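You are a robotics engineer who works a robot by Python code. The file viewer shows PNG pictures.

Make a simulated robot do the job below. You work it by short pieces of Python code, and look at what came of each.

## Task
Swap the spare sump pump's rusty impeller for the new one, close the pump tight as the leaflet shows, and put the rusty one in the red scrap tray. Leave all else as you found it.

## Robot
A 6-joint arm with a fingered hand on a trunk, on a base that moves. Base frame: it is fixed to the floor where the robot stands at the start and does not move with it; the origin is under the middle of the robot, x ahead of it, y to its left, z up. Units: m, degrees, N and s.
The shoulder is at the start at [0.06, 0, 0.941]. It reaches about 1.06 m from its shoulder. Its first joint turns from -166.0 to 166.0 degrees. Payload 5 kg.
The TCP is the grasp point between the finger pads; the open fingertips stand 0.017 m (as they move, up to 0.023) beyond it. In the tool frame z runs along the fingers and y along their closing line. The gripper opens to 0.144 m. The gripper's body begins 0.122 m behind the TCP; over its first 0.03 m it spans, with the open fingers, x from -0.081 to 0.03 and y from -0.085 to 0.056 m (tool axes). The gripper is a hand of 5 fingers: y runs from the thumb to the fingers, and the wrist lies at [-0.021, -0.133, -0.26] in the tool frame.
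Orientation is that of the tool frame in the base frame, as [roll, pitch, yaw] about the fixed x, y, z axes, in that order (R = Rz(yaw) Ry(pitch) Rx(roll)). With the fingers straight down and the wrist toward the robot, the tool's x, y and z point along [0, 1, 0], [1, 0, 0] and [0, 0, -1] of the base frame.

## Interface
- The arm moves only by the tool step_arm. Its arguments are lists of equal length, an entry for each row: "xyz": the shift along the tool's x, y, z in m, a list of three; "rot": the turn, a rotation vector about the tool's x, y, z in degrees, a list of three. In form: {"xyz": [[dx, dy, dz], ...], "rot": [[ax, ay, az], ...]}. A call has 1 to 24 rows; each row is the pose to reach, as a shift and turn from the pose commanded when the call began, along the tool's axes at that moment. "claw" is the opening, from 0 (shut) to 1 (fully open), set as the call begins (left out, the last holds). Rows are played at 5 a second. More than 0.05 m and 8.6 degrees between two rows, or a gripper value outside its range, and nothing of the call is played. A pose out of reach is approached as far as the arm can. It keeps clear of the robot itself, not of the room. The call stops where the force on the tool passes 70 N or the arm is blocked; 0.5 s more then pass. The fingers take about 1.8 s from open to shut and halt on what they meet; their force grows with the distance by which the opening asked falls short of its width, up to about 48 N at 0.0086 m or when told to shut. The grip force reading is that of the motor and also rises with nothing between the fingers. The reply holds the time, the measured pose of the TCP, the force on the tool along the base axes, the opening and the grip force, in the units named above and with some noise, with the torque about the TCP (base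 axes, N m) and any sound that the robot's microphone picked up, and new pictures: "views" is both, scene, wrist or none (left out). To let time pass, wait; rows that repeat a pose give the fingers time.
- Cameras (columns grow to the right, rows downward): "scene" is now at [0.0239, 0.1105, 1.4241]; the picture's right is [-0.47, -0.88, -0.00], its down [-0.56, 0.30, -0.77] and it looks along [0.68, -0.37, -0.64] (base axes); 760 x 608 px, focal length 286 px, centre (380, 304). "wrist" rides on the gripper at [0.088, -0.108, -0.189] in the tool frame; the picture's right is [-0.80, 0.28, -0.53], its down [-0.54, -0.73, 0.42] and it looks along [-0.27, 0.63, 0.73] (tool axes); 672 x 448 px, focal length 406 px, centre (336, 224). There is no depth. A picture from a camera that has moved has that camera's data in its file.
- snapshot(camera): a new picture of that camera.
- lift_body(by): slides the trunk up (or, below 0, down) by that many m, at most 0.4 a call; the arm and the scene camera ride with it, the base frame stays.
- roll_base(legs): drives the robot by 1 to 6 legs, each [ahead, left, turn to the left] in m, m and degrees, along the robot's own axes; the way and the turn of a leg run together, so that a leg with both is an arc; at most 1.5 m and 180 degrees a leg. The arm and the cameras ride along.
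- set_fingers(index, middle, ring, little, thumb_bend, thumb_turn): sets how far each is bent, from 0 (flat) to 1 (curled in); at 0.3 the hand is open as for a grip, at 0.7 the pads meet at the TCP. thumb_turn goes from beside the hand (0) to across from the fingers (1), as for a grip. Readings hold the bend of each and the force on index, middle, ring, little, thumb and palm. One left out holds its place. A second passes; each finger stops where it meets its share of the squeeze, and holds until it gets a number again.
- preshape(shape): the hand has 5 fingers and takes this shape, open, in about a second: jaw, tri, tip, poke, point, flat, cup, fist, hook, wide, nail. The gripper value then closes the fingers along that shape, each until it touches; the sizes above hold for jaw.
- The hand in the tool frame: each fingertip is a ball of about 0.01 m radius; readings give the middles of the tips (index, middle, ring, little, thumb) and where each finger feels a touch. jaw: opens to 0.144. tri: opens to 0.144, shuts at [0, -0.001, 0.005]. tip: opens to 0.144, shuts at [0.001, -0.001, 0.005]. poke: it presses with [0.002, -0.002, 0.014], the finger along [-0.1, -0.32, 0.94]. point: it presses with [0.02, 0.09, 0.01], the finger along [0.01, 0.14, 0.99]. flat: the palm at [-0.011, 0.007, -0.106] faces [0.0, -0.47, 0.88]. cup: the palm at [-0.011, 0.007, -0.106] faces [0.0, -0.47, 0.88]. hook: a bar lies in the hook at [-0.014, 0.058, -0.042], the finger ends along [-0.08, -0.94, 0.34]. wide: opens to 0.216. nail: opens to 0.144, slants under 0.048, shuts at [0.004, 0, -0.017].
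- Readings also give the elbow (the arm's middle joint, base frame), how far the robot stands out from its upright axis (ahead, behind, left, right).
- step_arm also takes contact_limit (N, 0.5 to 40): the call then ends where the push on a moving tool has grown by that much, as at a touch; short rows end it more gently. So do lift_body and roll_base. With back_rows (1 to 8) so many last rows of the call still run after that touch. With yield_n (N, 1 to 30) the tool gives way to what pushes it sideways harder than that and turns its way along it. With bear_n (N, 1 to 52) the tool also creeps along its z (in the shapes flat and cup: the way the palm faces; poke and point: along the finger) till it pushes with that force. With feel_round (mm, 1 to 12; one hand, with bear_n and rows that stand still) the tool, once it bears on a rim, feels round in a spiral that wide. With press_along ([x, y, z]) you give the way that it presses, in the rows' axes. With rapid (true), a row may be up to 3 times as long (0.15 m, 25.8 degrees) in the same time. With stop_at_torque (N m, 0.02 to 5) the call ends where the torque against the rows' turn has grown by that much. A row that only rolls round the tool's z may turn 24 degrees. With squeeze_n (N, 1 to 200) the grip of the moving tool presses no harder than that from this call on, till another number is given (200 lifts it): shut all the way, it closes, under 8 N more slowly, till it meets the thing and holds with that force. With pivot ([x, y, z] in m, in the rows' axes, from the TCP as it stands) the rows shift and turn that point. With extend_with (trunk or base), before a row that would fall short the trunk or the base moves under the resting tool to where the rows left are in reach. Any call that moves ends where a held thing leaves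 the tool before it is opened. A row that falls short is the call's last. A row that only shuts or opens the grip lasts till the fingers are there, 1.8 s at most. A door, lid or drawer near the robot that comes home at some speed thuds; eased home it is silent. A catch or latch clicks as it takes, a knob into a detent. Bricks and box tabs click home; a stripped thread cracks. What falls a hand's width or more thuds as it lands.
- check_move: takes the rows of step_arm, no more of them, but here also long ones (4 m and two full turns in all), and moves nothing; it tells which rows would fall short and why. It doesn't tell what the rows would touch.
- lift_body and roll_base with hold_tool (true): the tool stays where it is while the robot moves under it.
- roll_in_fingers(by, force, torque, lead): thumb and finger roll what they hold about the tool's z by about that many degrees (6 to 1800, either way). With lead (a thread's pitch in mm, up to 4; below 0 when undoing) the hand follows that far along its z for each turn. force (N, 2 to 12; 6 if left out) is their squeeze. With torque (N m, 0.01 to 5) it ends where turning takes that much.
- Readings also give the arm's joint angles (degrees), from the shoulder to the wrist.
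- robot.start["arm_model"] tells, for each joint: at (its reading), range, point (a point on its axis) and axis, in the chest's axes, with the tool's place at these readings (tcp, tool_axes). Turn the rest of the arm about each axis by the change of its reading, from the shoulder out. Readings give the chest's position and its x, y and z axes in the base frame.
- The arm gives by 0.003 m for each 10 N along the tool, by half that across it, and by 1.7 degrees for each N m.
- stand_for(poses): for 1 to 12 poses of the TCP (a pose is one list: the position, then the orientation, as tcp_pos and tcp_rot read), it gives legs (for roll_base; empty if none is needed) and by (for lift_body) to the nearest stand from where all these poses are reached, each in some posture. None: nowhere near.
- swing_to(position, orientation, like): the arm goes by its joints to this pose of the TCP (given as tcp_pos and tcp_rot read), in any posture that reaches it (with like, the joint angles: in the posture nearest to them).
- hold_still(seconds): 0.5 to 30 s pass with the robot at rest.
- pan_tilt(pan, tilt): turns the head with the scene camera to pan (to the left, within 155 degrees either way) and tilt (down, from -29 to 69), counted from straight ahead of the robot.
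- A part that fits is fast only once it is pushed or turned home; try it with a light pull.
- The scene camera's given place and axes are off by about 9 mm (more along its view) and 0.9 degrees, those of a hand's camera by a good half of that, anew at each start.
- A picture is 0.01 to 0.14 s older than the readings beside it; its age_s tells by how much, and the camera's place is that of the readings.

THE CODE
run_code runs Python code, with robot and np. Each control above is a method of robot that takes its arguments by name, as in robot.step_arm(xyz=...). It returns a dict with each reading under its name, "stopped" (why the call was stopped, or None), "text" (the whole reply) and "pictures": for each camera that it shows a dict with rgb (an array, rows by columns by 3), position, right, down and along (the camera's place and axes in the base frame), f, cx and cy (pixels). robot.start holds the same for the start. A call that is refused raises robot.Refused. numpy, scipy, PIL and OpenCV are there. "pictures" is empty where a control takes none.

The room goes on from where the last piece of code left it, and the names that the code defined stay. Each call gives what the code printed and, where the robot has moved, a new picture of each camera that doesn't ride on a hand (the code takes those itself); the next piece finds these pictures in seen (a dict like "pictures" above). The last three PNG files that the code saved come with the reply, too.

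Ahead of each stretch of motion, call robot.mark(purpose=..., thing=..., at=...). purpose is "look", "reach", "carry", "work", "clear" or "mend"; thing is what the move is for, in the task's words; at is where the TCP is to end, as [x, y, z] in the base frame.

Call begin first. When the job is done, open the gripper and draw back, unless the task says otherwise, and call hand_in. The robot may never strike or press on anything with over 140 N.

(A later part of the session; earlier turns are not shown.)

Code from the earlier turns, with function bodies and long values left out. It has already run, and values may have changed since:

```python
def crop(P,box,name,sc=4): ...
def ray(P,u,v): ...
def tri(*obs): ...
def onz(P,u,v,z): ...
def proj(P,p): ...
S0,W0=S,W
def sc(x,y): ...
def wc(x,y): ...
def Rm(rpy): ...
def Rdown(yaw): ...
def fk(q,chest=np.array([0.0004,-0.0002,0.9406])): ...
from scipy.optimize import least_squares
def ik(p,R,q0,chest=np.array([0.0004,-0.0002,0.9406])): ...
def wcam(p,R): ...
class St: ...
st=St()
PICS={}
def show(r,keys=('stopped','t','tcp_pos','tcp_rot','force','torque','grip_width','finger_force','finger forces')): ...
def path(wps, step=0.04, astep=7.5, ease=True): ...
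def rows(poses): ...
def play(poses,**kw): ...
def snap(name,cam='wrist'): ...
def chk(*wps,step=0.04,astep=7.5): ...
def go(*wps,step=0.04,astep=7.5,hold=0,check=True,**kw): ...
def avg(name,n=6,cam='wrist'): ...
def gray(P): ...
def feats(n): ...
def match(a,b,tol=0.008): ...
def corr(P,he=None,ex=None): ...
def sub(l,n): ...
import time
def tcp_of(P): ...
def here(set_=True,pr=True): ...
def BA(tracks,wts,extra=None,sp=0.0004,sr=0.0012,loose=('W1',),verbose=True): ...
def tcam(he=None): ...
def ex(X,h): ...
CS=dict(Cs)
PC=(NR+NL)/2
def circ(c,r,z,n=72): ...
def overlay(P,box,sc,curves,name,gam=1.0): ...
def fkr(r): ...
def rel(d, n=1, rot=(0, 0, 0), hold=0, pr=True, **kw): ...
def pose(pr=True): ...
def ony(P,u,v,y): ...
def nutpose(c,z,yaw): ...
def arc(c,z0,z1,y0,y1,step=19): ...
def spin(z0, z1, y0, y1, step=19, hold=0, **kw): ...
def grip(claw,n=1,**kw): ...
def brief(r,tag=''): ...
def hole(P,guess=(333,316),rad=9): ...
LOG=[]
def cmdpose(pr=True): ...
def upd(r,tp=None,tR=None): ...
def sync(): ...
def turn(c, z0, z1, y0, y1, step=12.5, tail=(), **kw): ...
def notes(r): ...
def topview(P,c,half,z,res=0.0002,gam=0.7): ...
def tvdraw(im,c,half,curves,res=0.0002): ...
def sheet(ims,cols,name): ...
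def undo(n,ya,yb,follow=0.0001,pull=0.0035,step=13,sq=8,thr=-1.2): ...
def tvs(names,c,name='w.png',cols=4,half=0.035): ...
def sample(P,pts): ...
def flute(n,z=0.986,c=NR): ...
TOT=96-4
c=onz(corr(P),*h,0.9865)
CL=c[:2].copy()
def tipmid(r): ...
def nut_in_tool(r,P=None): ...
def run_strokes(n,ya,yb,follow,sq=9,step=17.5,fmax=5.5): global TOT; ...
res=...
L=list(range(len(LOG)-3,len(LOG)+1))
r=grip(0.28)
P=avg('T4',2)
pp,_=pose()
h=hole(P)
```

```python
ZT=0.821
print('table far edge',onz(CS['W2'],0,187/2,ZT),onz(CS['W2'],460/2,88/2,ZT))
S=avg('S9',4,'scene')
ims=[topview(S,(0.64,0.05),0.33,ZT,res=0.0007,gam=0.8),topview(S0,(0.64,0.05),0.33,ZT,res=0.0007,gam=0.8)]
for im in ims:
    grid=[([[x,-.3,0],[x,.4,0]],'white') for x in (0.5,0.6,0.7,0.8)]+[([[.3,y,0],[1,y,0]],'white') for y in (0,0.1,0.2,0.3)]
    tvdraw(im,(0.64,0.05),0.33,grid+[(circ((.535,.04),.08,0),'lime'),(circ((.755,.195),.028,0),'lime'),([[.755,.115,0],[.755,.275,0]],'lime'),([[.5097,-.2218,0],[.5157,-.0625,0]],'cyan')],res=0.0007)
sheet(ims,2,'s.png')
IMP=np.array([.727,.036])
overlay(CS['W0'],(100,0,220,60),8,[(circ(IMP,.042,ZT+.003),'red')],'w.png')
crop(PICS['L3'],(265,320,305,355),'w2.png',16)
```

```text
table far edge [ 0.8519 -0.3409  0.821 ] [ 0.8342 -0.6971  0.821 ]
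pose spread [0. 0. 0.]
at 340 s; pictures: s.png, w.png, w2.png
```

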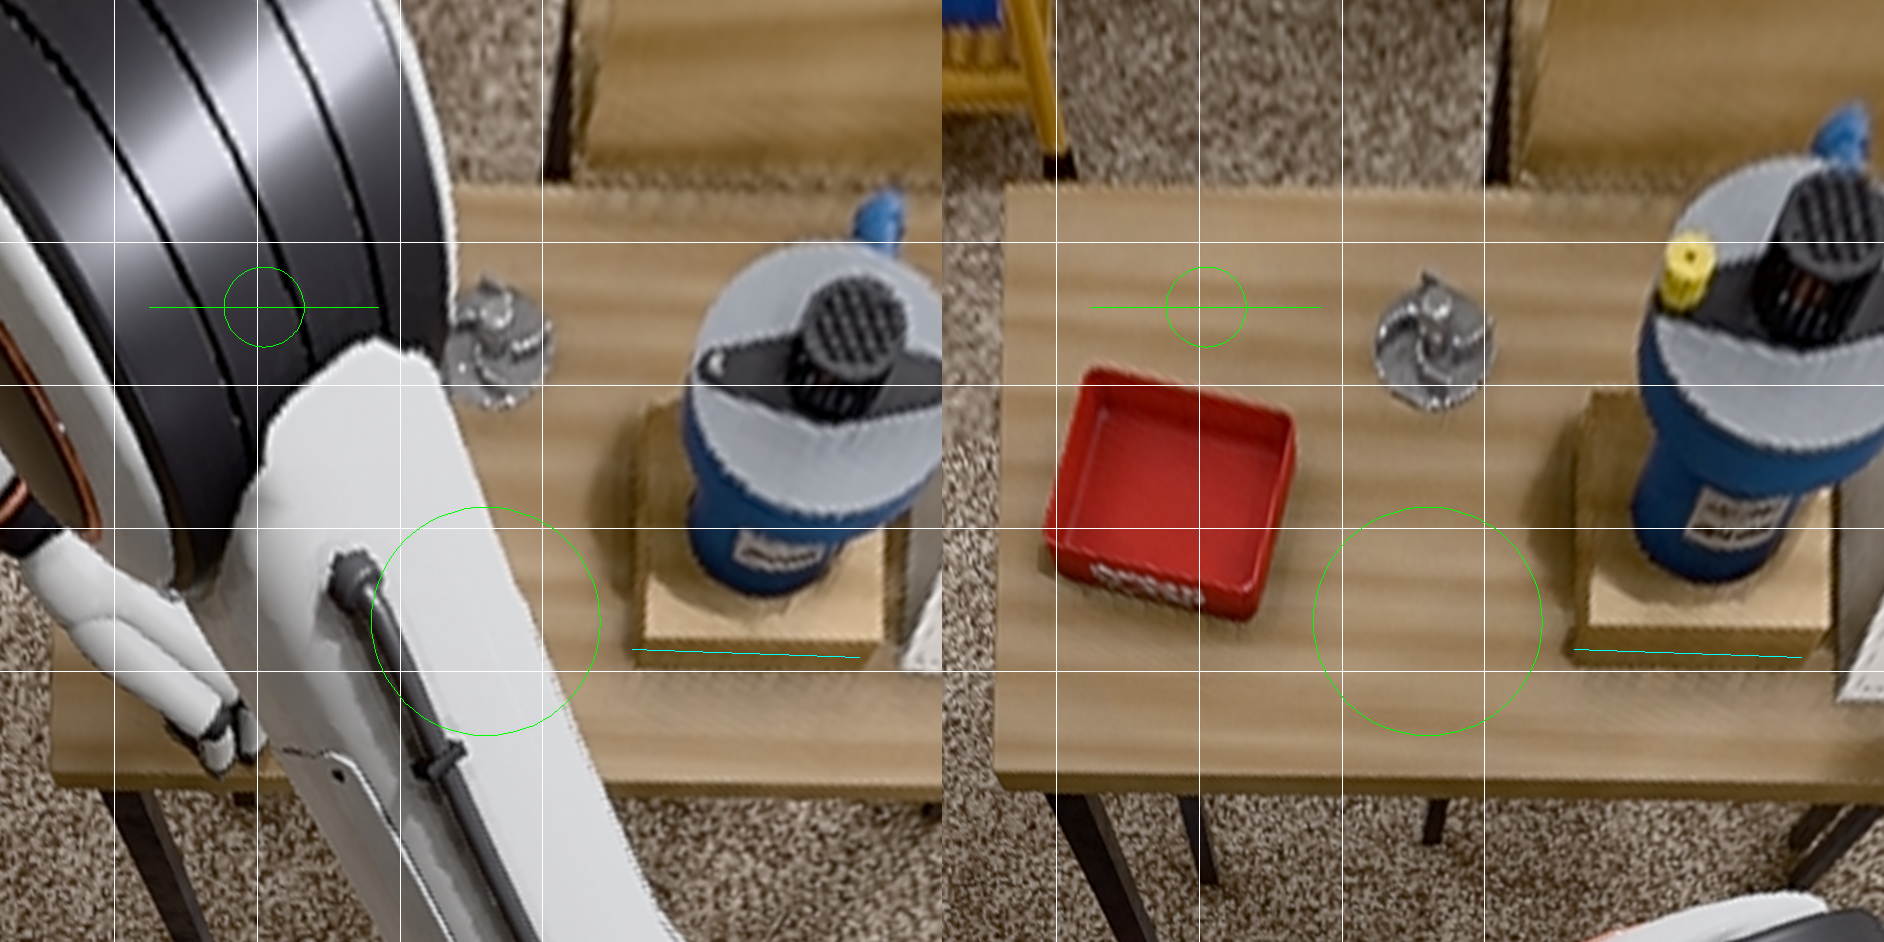

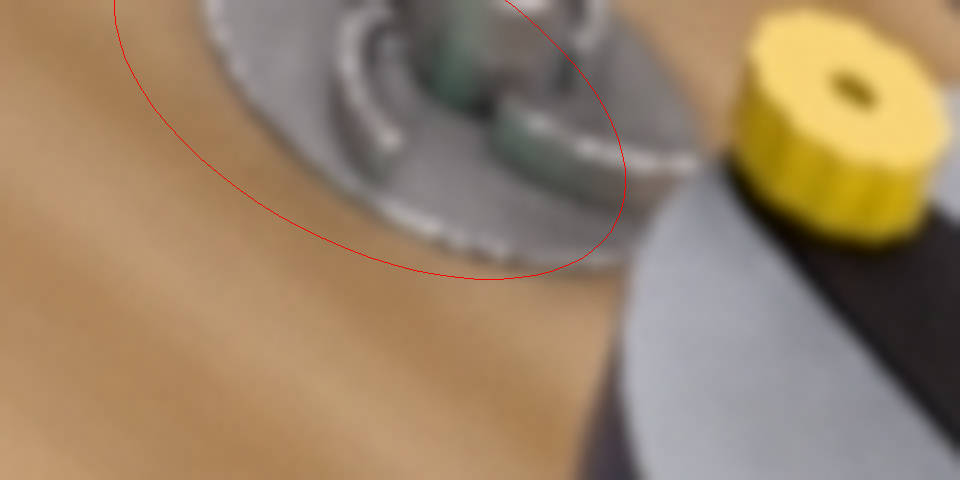

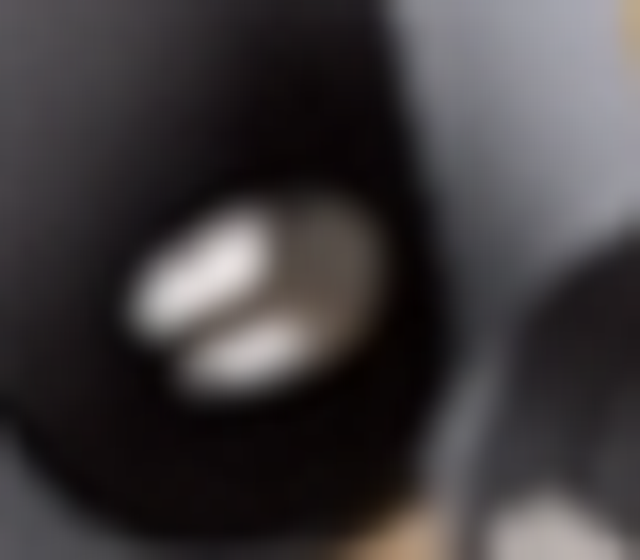

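```python
sync()
r=go(([.487,.215,.90],-16),check=False)
robot.mark(purpose='reach',thing='strainer',at=[0.592,-0.1455,0.9935])
r=robot.preshape(shape='tri');upd(r,st.p,st.R);print(r['fingertips'])
r=go(([.53,.08,1.02],15),([.585,-.11,1.06],52),([.592,-.1455,1.04],60),step=0.045,astep=8,claw=0.56)
time.sleep(0.3);P=avg('C1',3);pose();print(r['fingertips'])
cur=[(circ(PC,.08,0.9675),'cyan'),(circ(PC,.029,.999),'cyan'),([[*CL,0.978]],'red')]
overlay(corr(P),(0,0,672,448),2,cur,'w.png',0.7)
```

```text
cmd [0.4818 0.2219 0.8378] [-179.92    0.02  -20.01] res 0.0013
{'stopped': None, 't': 340.5, 'tcp_pos': [0.4854, 0.2127, 0.8987], 'tcp_rot': [-179.9, 0.2, -16.0], 'force': [0.0, -1.1, 0.2], 'torque': [0.0, 0.03, 0.0], 'grip_width': 0.0427, 'finger_force': 0.1, 'finger forces': [0.1, 0.0, 0.1, 0.1, 0.0, 0.0]}
[[0.0118, 0.0807, 0.0057], [-0.0136, 0.0774, 0.0056], [-0.0349, -0.0095, -0.0798], [-0.0509, -0.0128, -0.0878], [-0.0007, -0.0824, 0.0028]]
{'stopped': None, 't': 344.2, 'tcp_pos': [0.5929, -0.1474, 1.0417], 'tcp_rot': [-179.6, 0.0, 60.0], 'force': [-0.1, -0.2, -0.1], 'torque': [0.02, -0.05, -0.01], 'grip_width': 0.0812, 'finger_force': 0.0, 'finger forces': [0.0, 0.0, 0.1, 0.0, 0.1, 0.0]}
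pose spread [0. 0. 0.]
pose [ 0.5922 -0.1461  1.0418] [-179.59   -0.04   60.04] diff mm [ 1.3 -2.6 -0.2]
[[0.012, 0.0496, 0.0065], [-0.0122, 0.0496, 0.0064], [-0.0349, -0.0095, -0.0798], [-0.0515, -0.0118, -0.0869], [0.0005, -0.0522, 0.0037]]
at 344 s; pictures: scene, w.png
```

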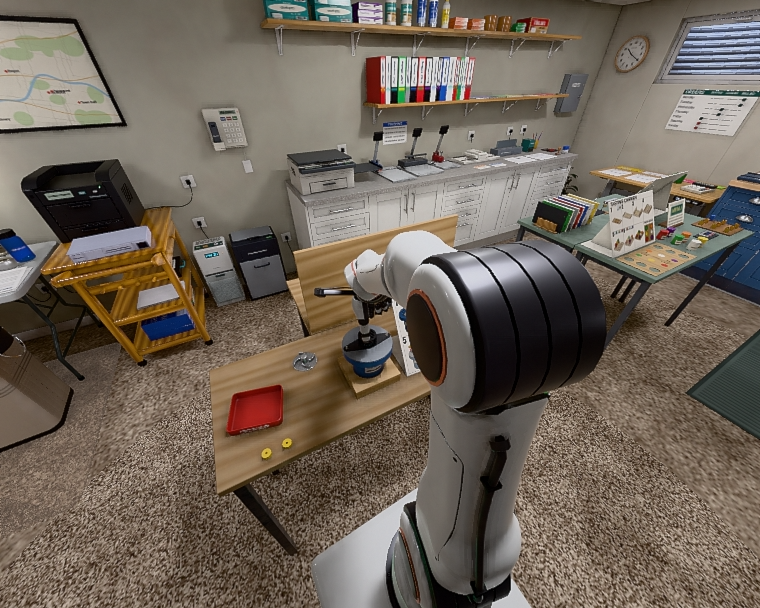

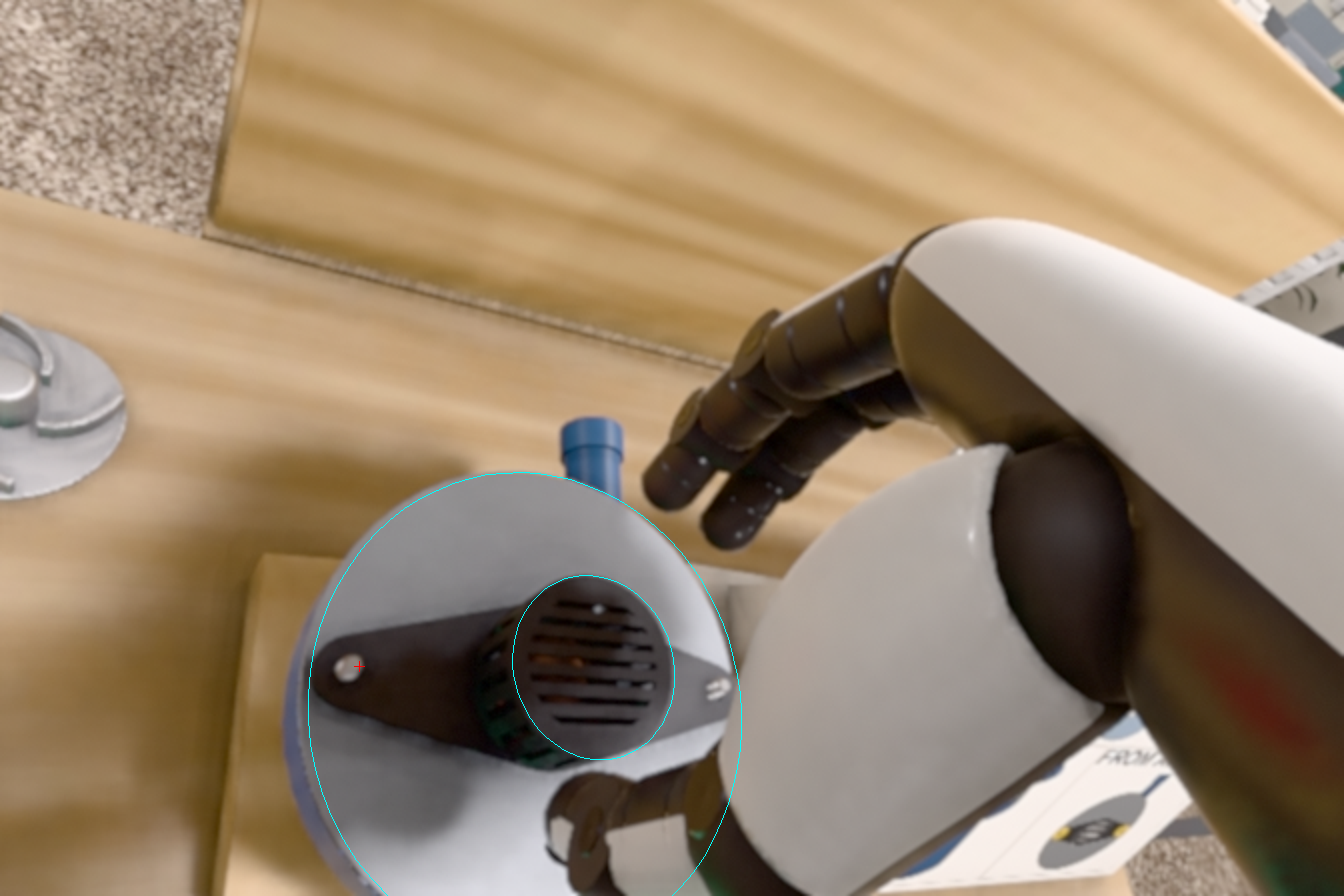

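```python
SC=np.array([0.5916,-0.1452])
r=go(([*SC,1.005],60),([*SC,0.9935],60),step=0.018)
time.sleep(0.2);avg('C2',2);pose()
r=grip(0,1,squeeze_n=12);brief(r);print(r['fingertips'],r['finger forces'])
P=avg('C3',3);STR=dict(pick=pose(),cmd=(st.p.copy(),st.R.copy()))
robot.mark(purpose='carry',thing='strainer',at=[0.775,0.2,0.843])
r=go(([*SC,1.008],60),step=0.004,contact_limit=6)
assert not r['stopped']
r=go(([*SC,1.05],60),step=0.02,hold=2);brief(r)
P2=avg('C4',3);pose()
overlay(corr(P),(120,200,420,448),4,cur,'w.png',0.6);overlay(corr(P2),(120,200,420,448),4,cur,'w2.png',0.6)
```

```text
{'stopped': None, 't': 345.2, 'tcp_pos': [0.5902, -0.1459, 0.9934], 'tcp_rot': [-179.8, 0.1, 59.8], 'force': [0.1, 0.0, 0.3], 'torque': [0.01, 0.03, 0.03], 'grip_width': 0.0812, 'finger_force': 0.0, 'finger forces': [0.0, 0.0, 0.0, 0.0, 0.0, 0.0]}
pose spread [0. 0. 0.]
pose [ 0.5909 -0.1471  0.9929] [-179.88    0.07   59.87] diff mm [-1.3  2.5  0.9]
 t 346.9 None [0.5907, -0.1463, 0.9935] [-179.9, 0.1, 59.8] F [0.68, -0.05, 0.36] T [-0.05, -0.08, -0.01] w 0.0512 ff 5.8 8.4 [[0.0118, 0.0257, 0.0059], [-0.01, 0.0263, 0.0049], None, None, [0.0017, -0.0295, 0.0039]] []
[[0.012, 0.0346, 0.0044], [-0.0127, 0.0329, 0.0048], [-0.0348, -0.0097, -0.082], [-0.0506, -0.011, -0.0899], [-0.0004, -0.0375, 0.0042]] [5.8, 4.1, 0.1, 0.0, 8.4, 0.1]
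pose spread [0. 0. 0.]
pose [ 0.5913 -0.1475  0.993 ] [-179.96    0.08   59.85] diff mm [-1.3  2.4  1. ]
{'stopped': None, 't': 348.4, 'tcp_pos': [0.5927, -0.1472, 1.0081], 'tcp_rot': [-179.9, 0.1, 59.8], 'force': [-0.5, -0.7, 0.1], 'torque': [0.0, 0.03, 0.02], 'grip_width': 0.0489, 'finger_force': 12.0, 'finger forces': [6.4, 4.1, 0.0, 0.0, 10.5, 0.0]}
{'stopped': None, 't': 349.7, 'tcp_pos': [0.5919, -0.1465, 1.0511], 'tcp_rot': [-179.9, 0.1, 59.8], 'force': [-0.1, -0.2, 0.9], 'torque': [0.0, -0.03, 0.02], 'grip_width': 0.0489, 'finger_force': 12.1, 'finger forces': [6.3, 4.2, 0.0, 0.1, 10.4, 0.1]}
 t 349.7 None [0.5919, -0.1465, 1.0511] [-179.9, 0.1, 59.8] F [-0.28, 0.32, 0.07] T [0.0, -0.03, 0.02] w 0.0489 ff 6.3 10.4 [[0.0111, 0.0262, 0.0067], [-0.0095, 0.0259, 0.0048], None, None, [0.0014, -0.0288, 0.0036]] []
pose spread [0. 0. 0.]
pose [ 0.5929 -0.1466  1.0501] [-179.97    0.04   59.81] diff mm [-2.   0.2  2. ]
at 350 s; pictures: scene, w.png, w2.png
```

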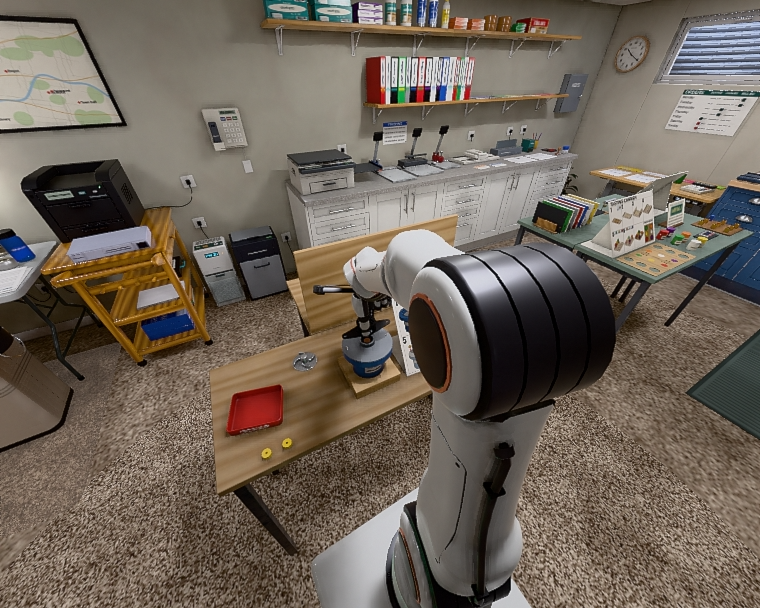

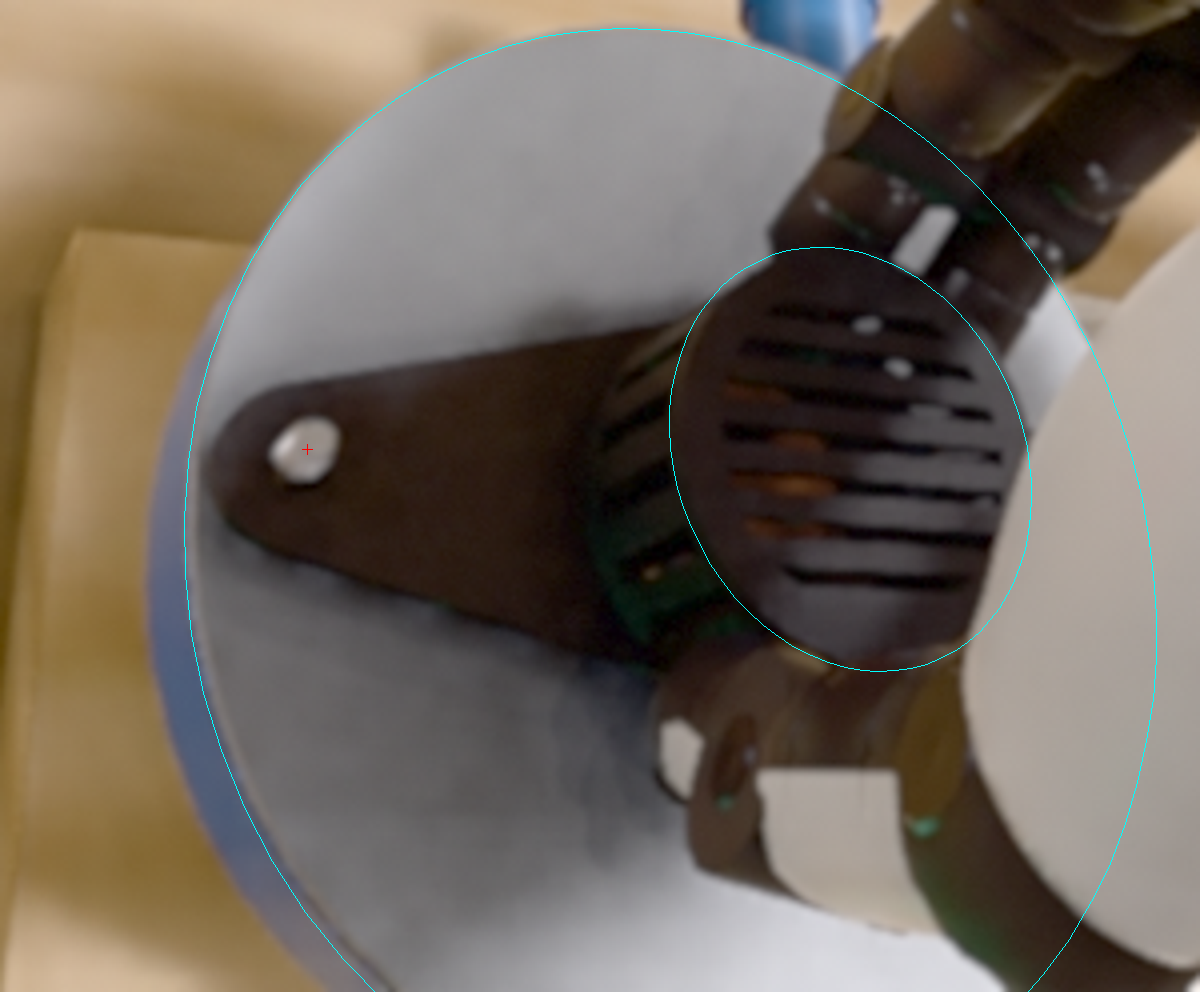

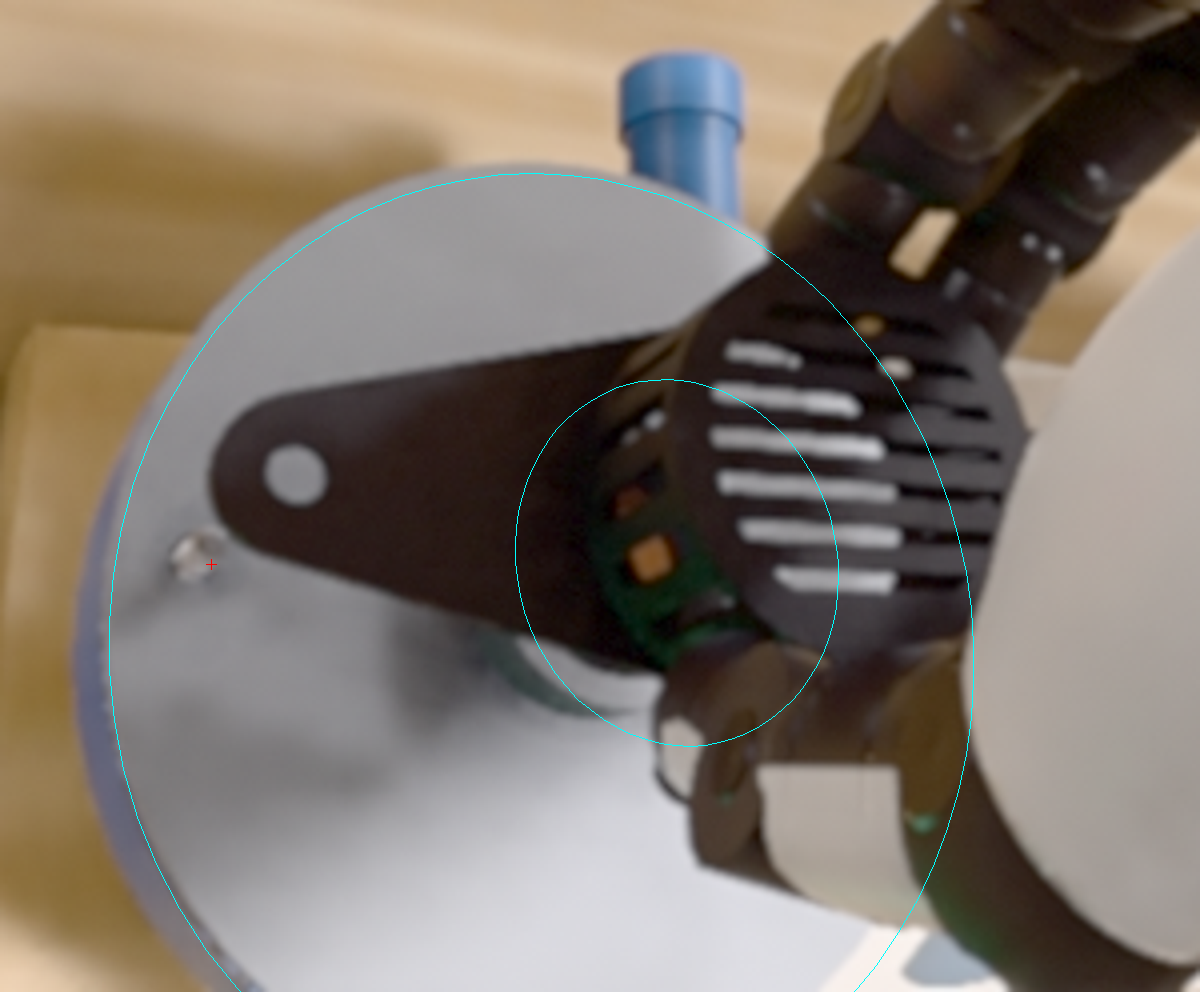

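```python
r=go(([.66,.02,1.04],60),([.76,.17,.93],60),([.78,.2,.875],60),([.78,.2,.856],60),step=0.045)
r=go(([.78,.2,.836],60),step=0.0015,contact_limit=2.5);pose()
assert r['stopped']
P=avg('C5',3);STR['put']=pose();STR['putcmd']=(st.p.copy(),st.R.copy())
robot.mark(purpose='clear',thing='strainer',at=[0.78,0.2,0.90])
r=grip(0.54);brief(r)
P2=avg('C6',3)
overlay(corr(P),(120,200,420,448),3,[],'w.png',0.6);overlay(corr(P2),(120,200,420,448),3,[],'w2.png',0.6)
```

```text
{'stopped': None, 't': 352.6, 'tcp_pos': [0.7817, 0.1998, 0.8539], 'tcp_rot': [180.0, 0.2, 60.1], 'force': [0.5, -0.2, -0.6], 'torque': [-0.01, 0.0, -0.03], 'grip_width': 0.0483, 'finger_force': 11.7, 'finger forces': [6.5, 4.1, 0.0, 0.0, 10.4, 0.1]}
{'stopped': "stopped in row 9: the force on the tool changed by as much as was asked; the commanded pose now lies on the row's line, as far along as the tool got", 't': 355.0, 'tcp_pos': [0.7827, 0.2001, 0.8446], 'tcp_rot': [-179.9, 0.2, 60.1], 'force': [-0.9, 0.8, 0.6], 'torque': [0.06, 0.04, -0.04], 'grip_width': 0.0483, 'finger_force': 12.4, 'finger forces': [6.7, 3.9, 0.1, 0.0, 10.5, 0.0]}
pose [0.7822 0.1998 0.8442] [-179.96    0.09   60.11] diff mm [1.  0.6 0.8]
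pose spread [0. 0. 0.]
pose [0.7822 0.1998 0.8442] [-179.96    0.09   60.11] diff mm [1.  0.6 0.8]
 t 356.7 None [0.7823, 0.2004, 0.8445] [180.0, 0.2, 60.1] F [-0.13, -0.04, 0.5] T [0.01, 0.02, 0.02] w 0.0774 ff 0.1 0.1 None []
pose spread [0. 0. 0.]
at 357 s; pictures: scene, w.png, w2.png
```

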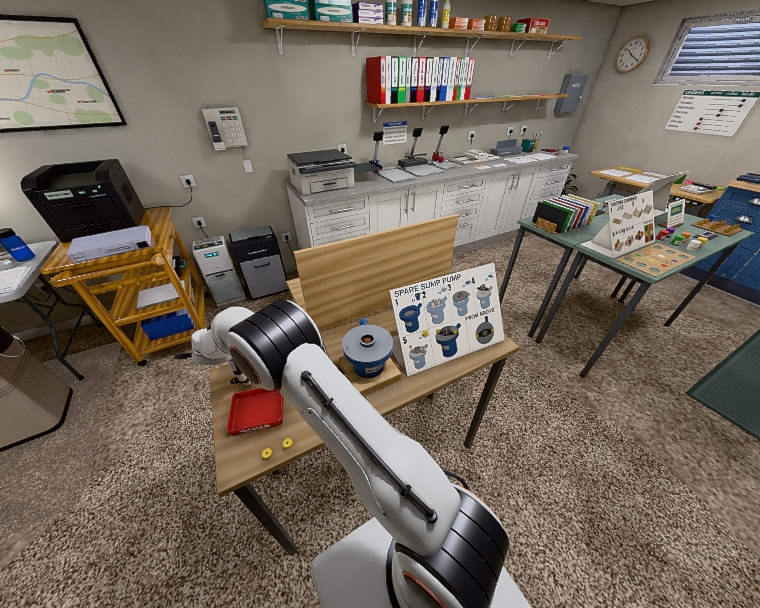

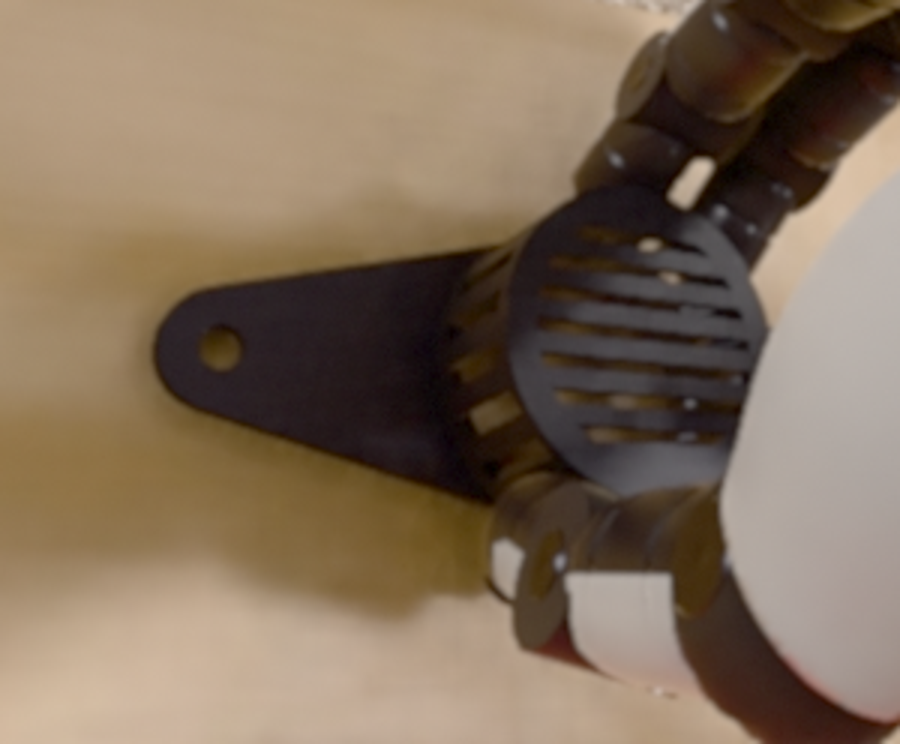

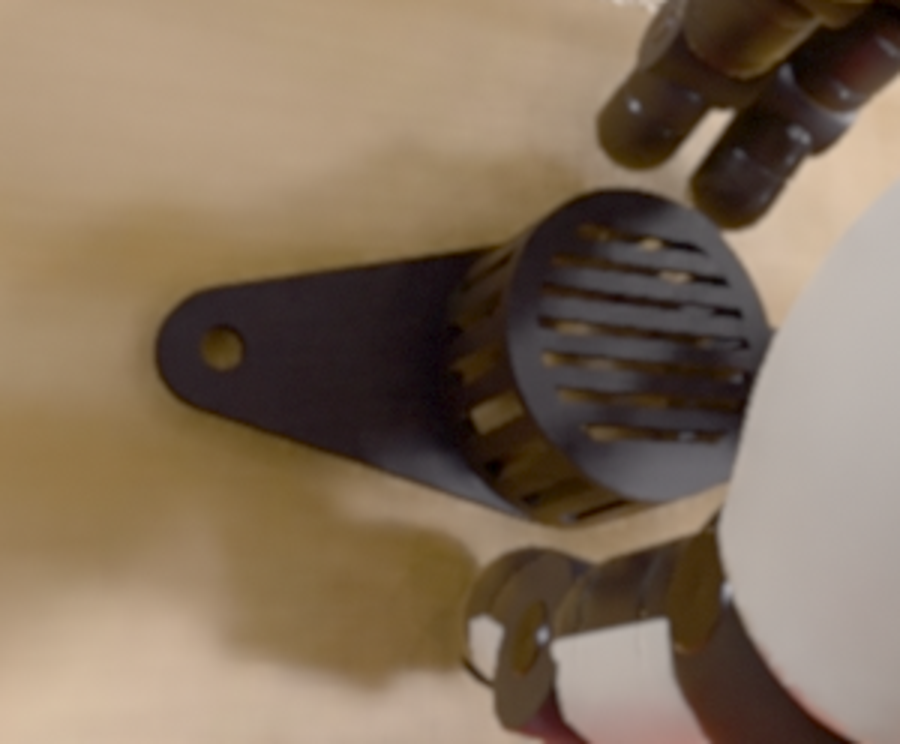

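```python
sync()
print(proj(wcam([.67,-.01,1.0],Rdown(60)),[.742,.03,.83]),proj(wcam([.69,.02,0.98],Rdown(60)),[.742,.03,.83]))
robot.mark(purpose='reach',thing='cover',at=[0.592,-0.1455,0.987])
r=go(([.775,.19,.90],60),([.69,.015,.985],60),step=0.045)
time.sleep(0.3);P=avg('I1',4);pose()
r=go(([.64,-.06,1.03],60),([.592,-.1455,1.03],60),step=0.045,claw=0.48)
time.sleep(0.3);P2=avg('D1',4);pose()
crop(P,(120,170,330,380),'w.png',5);overlay(corr(P2),(120,200,420,448),4,[(circ(PC,.08,0.9675),'cyan'),(circ(PC,.022,0.9675),'red'),(circ(PC,.022,0.9795),'red')],'w2.png',0.7)
```

```text
cmd [0.7801 0.1996 0.8457] [-179.98    0.16   59.94] res 0.001
[183.4759 281.4634] [224.9398 297.0765]
{'stopped': None, 't': 358.7, 'tcp_pos': [0.6911, 0.0152, 0.9851], 'tcp_rot': [180.0, 0.1, 60.1], 'force': [0.2, -0.5, 0.5], 'torque': [0.02, 0.04, 0.0], 'grip_width': 0.0774, 'finger_force': 0.0, 'finger forces': [0.0, 0.0, 0.0, 0.0, 0.0, 0.0]}
pose spread [0. 0. 0.]
pose [0.6912 0.0149 0.9843] [179.95  -0.02  60.11] diff mm [-0.2  0.5  1.6]
{'stopped': None, 't': 360.9, 'tcp_pos': [0.5928, -0.1469, 1.0312], 'tcp_rot': [180.0, 0.1, 60.1], 'force': [0.3, 0.6, -0.3], 'torque': [0.04, 0.02, 0.03], 'grip_width': 0.068, 'finger_force': 0.1, 'finger forces': [0.1, 0.0, 0.0, 0.0, 0.1, 0.1]}
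pose spread [0. 0. 0.]
pose [ 0.5927 -0.1465  1.0309] [179.97   0.02  60.09] diff mm [ 0.1 -0.9  0.7]
at 361 s; pictures: scene, w.png, w2.png
```

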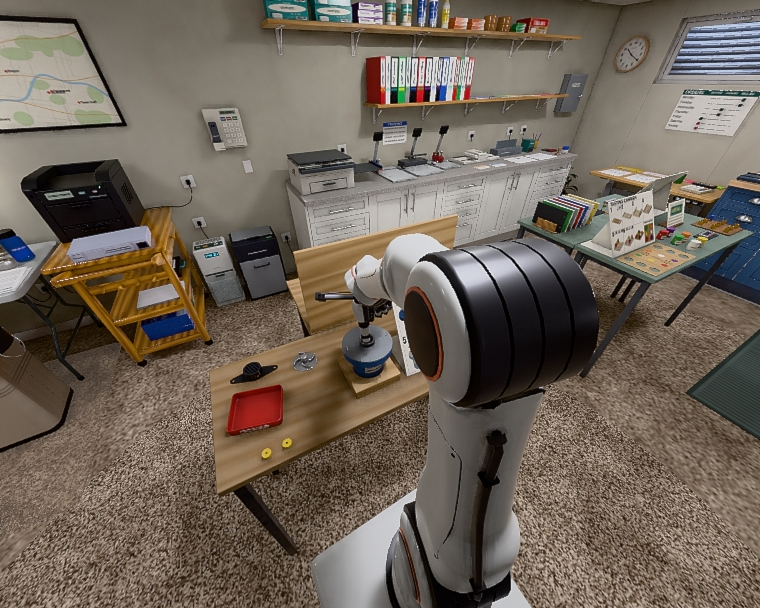

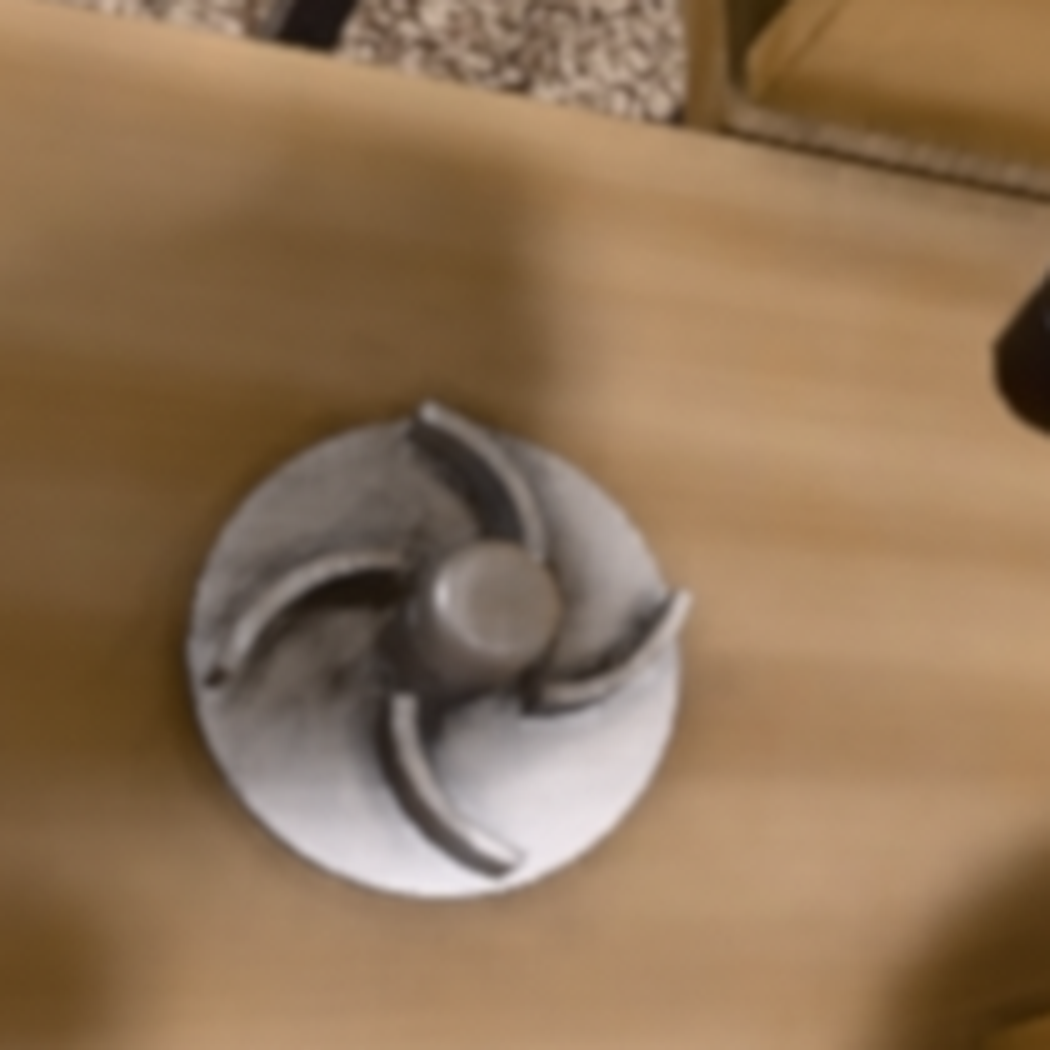

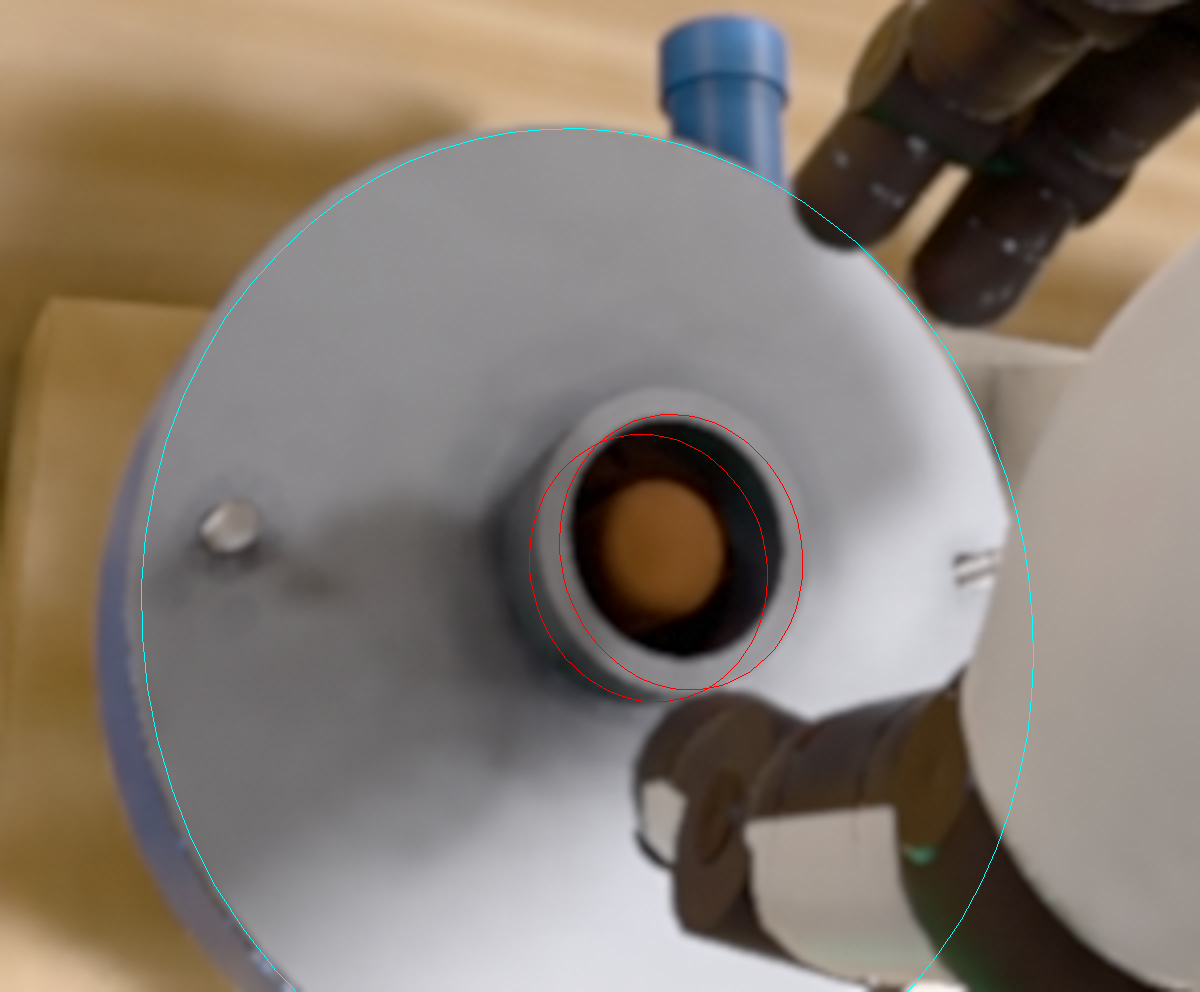

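```python
def edgefit(P,c,r,z,arcs=((0,360),),w=0.003,sign=None,free=('x','y','r'),chan=None,it=3,pr=True):
    # fit a horizontal circle to picture edges; arcs in degrees of base azimuth
    v=dict(x=c[0],y=c[1],r=r,z=z)
    a=np.radians(np.concatenate([np.arange(lo,hi,3.0) for lo,hi in arcs]))
    for _ in range(it):
        rr=v['r']+np.linspace(-w,w,61)
        pts=np.stack([v['x']+np.outer(np.cos(a),rr),v['y']+np.outer(np.sin(a),rr),np.full((len(a),61),v['z'])],-1)
        s=sample(P,pts)
        from scipy.ndimage import gaussian_filter1d as gf
        g=gf(s,3,axis=1,order=1)
        m=np.linalg.norm(g,axis=2) if sign is None else sign*(g@(chan if chan is not None else np.ones(3)))
        k=m[:,3:-3].argmax(1)+3;E=pts[np.arange(len(a)),k];uv=np.array([proj(P,e) for e in E])
        def f(x):
            u=dict(v);u.update(zip(free,x));Q=np.array([onz(P,*p,u['z']) for p in uv])
            return (np.hypot(Q[:,0]-u['x'],Q[:,1]-u['y'])-u['r'])*1000
        sol=least_squares(f,[v[k_] for k_ in free],loss='cauchy',f_scale=0.3,x_scale=0.001);v.update(zip(free,sol.x));w=max(w*0.7,0.0015)
    if pr: print({k:round(float(x),4) for k,x in v.items()},'med',np.median(np.abs(sol.fun)).round(2))
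    return v
D1=corr(PICS['D1'])
cv=edgefit(D1,PC,0.08,0.9685,arcs=((-60,-32),(-12,70),(170,195)),w=0.004)
for z in (0.982,0.985):
    ci=edgefit(D1,onz(D1,289.3,335,z),0.019,z,sign=1)
print('hub',onz(D1,120+665/4,200+546/4,0.975),onz(D1,120+665/4,200+546/4,0.98))
overlay(D1,(220,270,350,400),8,[(circ((ci['x'],ci['y']),.0235,0.985),'red'),(circ((cv['x'],cv['y']),.0235,0.9685),'lime')],'w.png',0.7)
```

```text
{'x': 0.5941, 'y': -0.1426, 'r': 0.0779, 'z': 0.9685} med 0.11
{'x': 0.5933, 'y': -0.1435, 'r': 0.0192, 'z': 0.982} med 0.09
{'x': 0.5927, 'y': -0.1419, 'r': 0.0189, 'z': 0.985} med 0.09
hub [ 0.5931 -0.1442  0.975 ] [ 0.5921 -0.1416  0.98  ]
at 361 s; pictures: w.png
```

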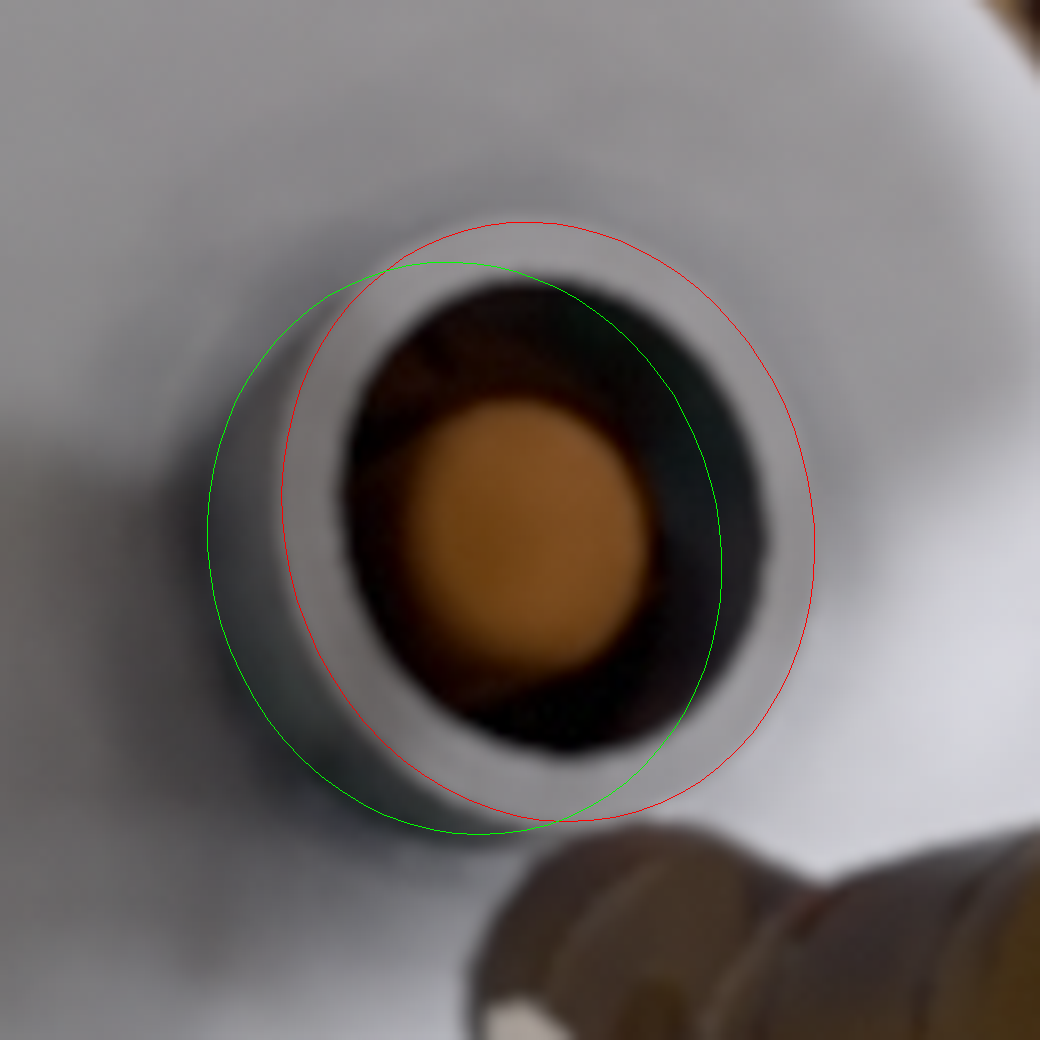

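```python
CC=np.array([0.5927,-0.1434])
r=go(([*CC,0.993],60),step=0.02)
r=go(([*CC,0.982],60),step=0.0014,contact_limit=2.5);pose()
r=grip(0,1,squeeze_n=18);brief(r);print(r['fingertips'],r['finger forces'])
P=avg('D2',3);COV=dict(pick=pose(),cmd=(st.p.copy(),st.R.copy()))
robot.mark(purpose='carry',thing='cover',at=[0.54,0.045,0.843])
r=go(([*CC,1.005],60),step=0.004,contact_limit=10);brief(r)
P1=avg('D3',2)
overlay(corr(P),(120,200,420,448),4,[],'w.png',0.7);overlay(corr(P1),(120,200,420,448),4,[],'w2.png',0.7)
```

```text
{'stopped': None, 't': 361.8, 'tcp_pos': [0.5923, -0.1432, 0.9947], 'tcp_rot': [180.0, 0.1, 60.1], 'force': [0.0, 0.3, 0.8], 'torque': [-0.02, 0.01, -0.04], 'grip_width': 0.0681, 'finger_force': 0.0, 'finger forces': [0.0, 0.0, 0.0, 0.0, 0.1, 0.0]}
{'stopped': "stopped in row 8: the force on the tool changed by as much as was asked; the commanded pose now lies on the row's line, as far along as the tool got", 't': 363.8, 'tcp_pos': [0.5926, -0.1447, 0.9857], 'tcp_rot': [180.0, 0.2, 60.1], 'force': [-0.3, 0.5, 0.3], 'torque': [0.01, 0.0, -0.01], 'grip_width': 0.0682, 'finger_force': 0.1, 'finger forces': [0.1, 0.4, 0.0, 0.0, 0.0, 0.0]}
pose [ 0.5923 -0.1442  0.986 ] [179.96   0.1   60.12] diff mm [ 0.5 -0.9 -0.6]
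 t 365.7 None [0.5929, -0.1449, 0.9856] [180.0, 0.2, 60.1] F [0.57, -0.4, 0.18] T [-0.04, 0.0, 0.04] w 0.0407 ff 7.5 15.2 [[0.0104, 0.0234, 0.0056], [-0.0098, 0.022, 0.0048], None, None, [0.0008, -0.0236, 0.004]] []
[[0.0133, 0.0297, 0.0057], [-0.0114, 0.029, 0.0056], [-0.0347, -0.0105, -0.0853], [-0.0507, -0.0096, -0.0937], [-0.0001, -0.0322, 0.0049]] [7.5, 8.6, 0.0, 0.0, 15.2, 0.0]
pose spread [0. 0. 0.]
pose [ 0.5926 -0.1444  0.9859] [179.97   0.1   60.15] diff mm [ 0.5 -1.  -0.5]
{'stopped': None, 't': 367.1, 'tcp_pos': [0.5911, -0.1438, 1.0015], 'tcp_rot': [-179.8, -0.1, 60.0], 'force': [-0.1, -4.8, -6.8], 'torque': [0.03, 0.02, 0.01], 'grip_width': 0.0396, 'finger_force': 18.0, 'finger forces': [8.0, 10.3, 0.0, 0.1, 15.0, 0.0]}
 t 367.1 None [0.5911, -0.1438, 1.0015] [-179.8, -0.1, 60.0] F [-0.1, -4.8, -6.8] T [0.03, 0.02, 0.01] w 0.0396 ff 8.0 15.0 [[0.0094, 0.0238, 0.0066], [-0.0095, 0.0228, 0.0065], None, None, [-0.0009, -0.0243, 0.0032]] []
pose spread [0. 0. 0.]
at 367 s; pictures: scene, w.png, w2.png
```

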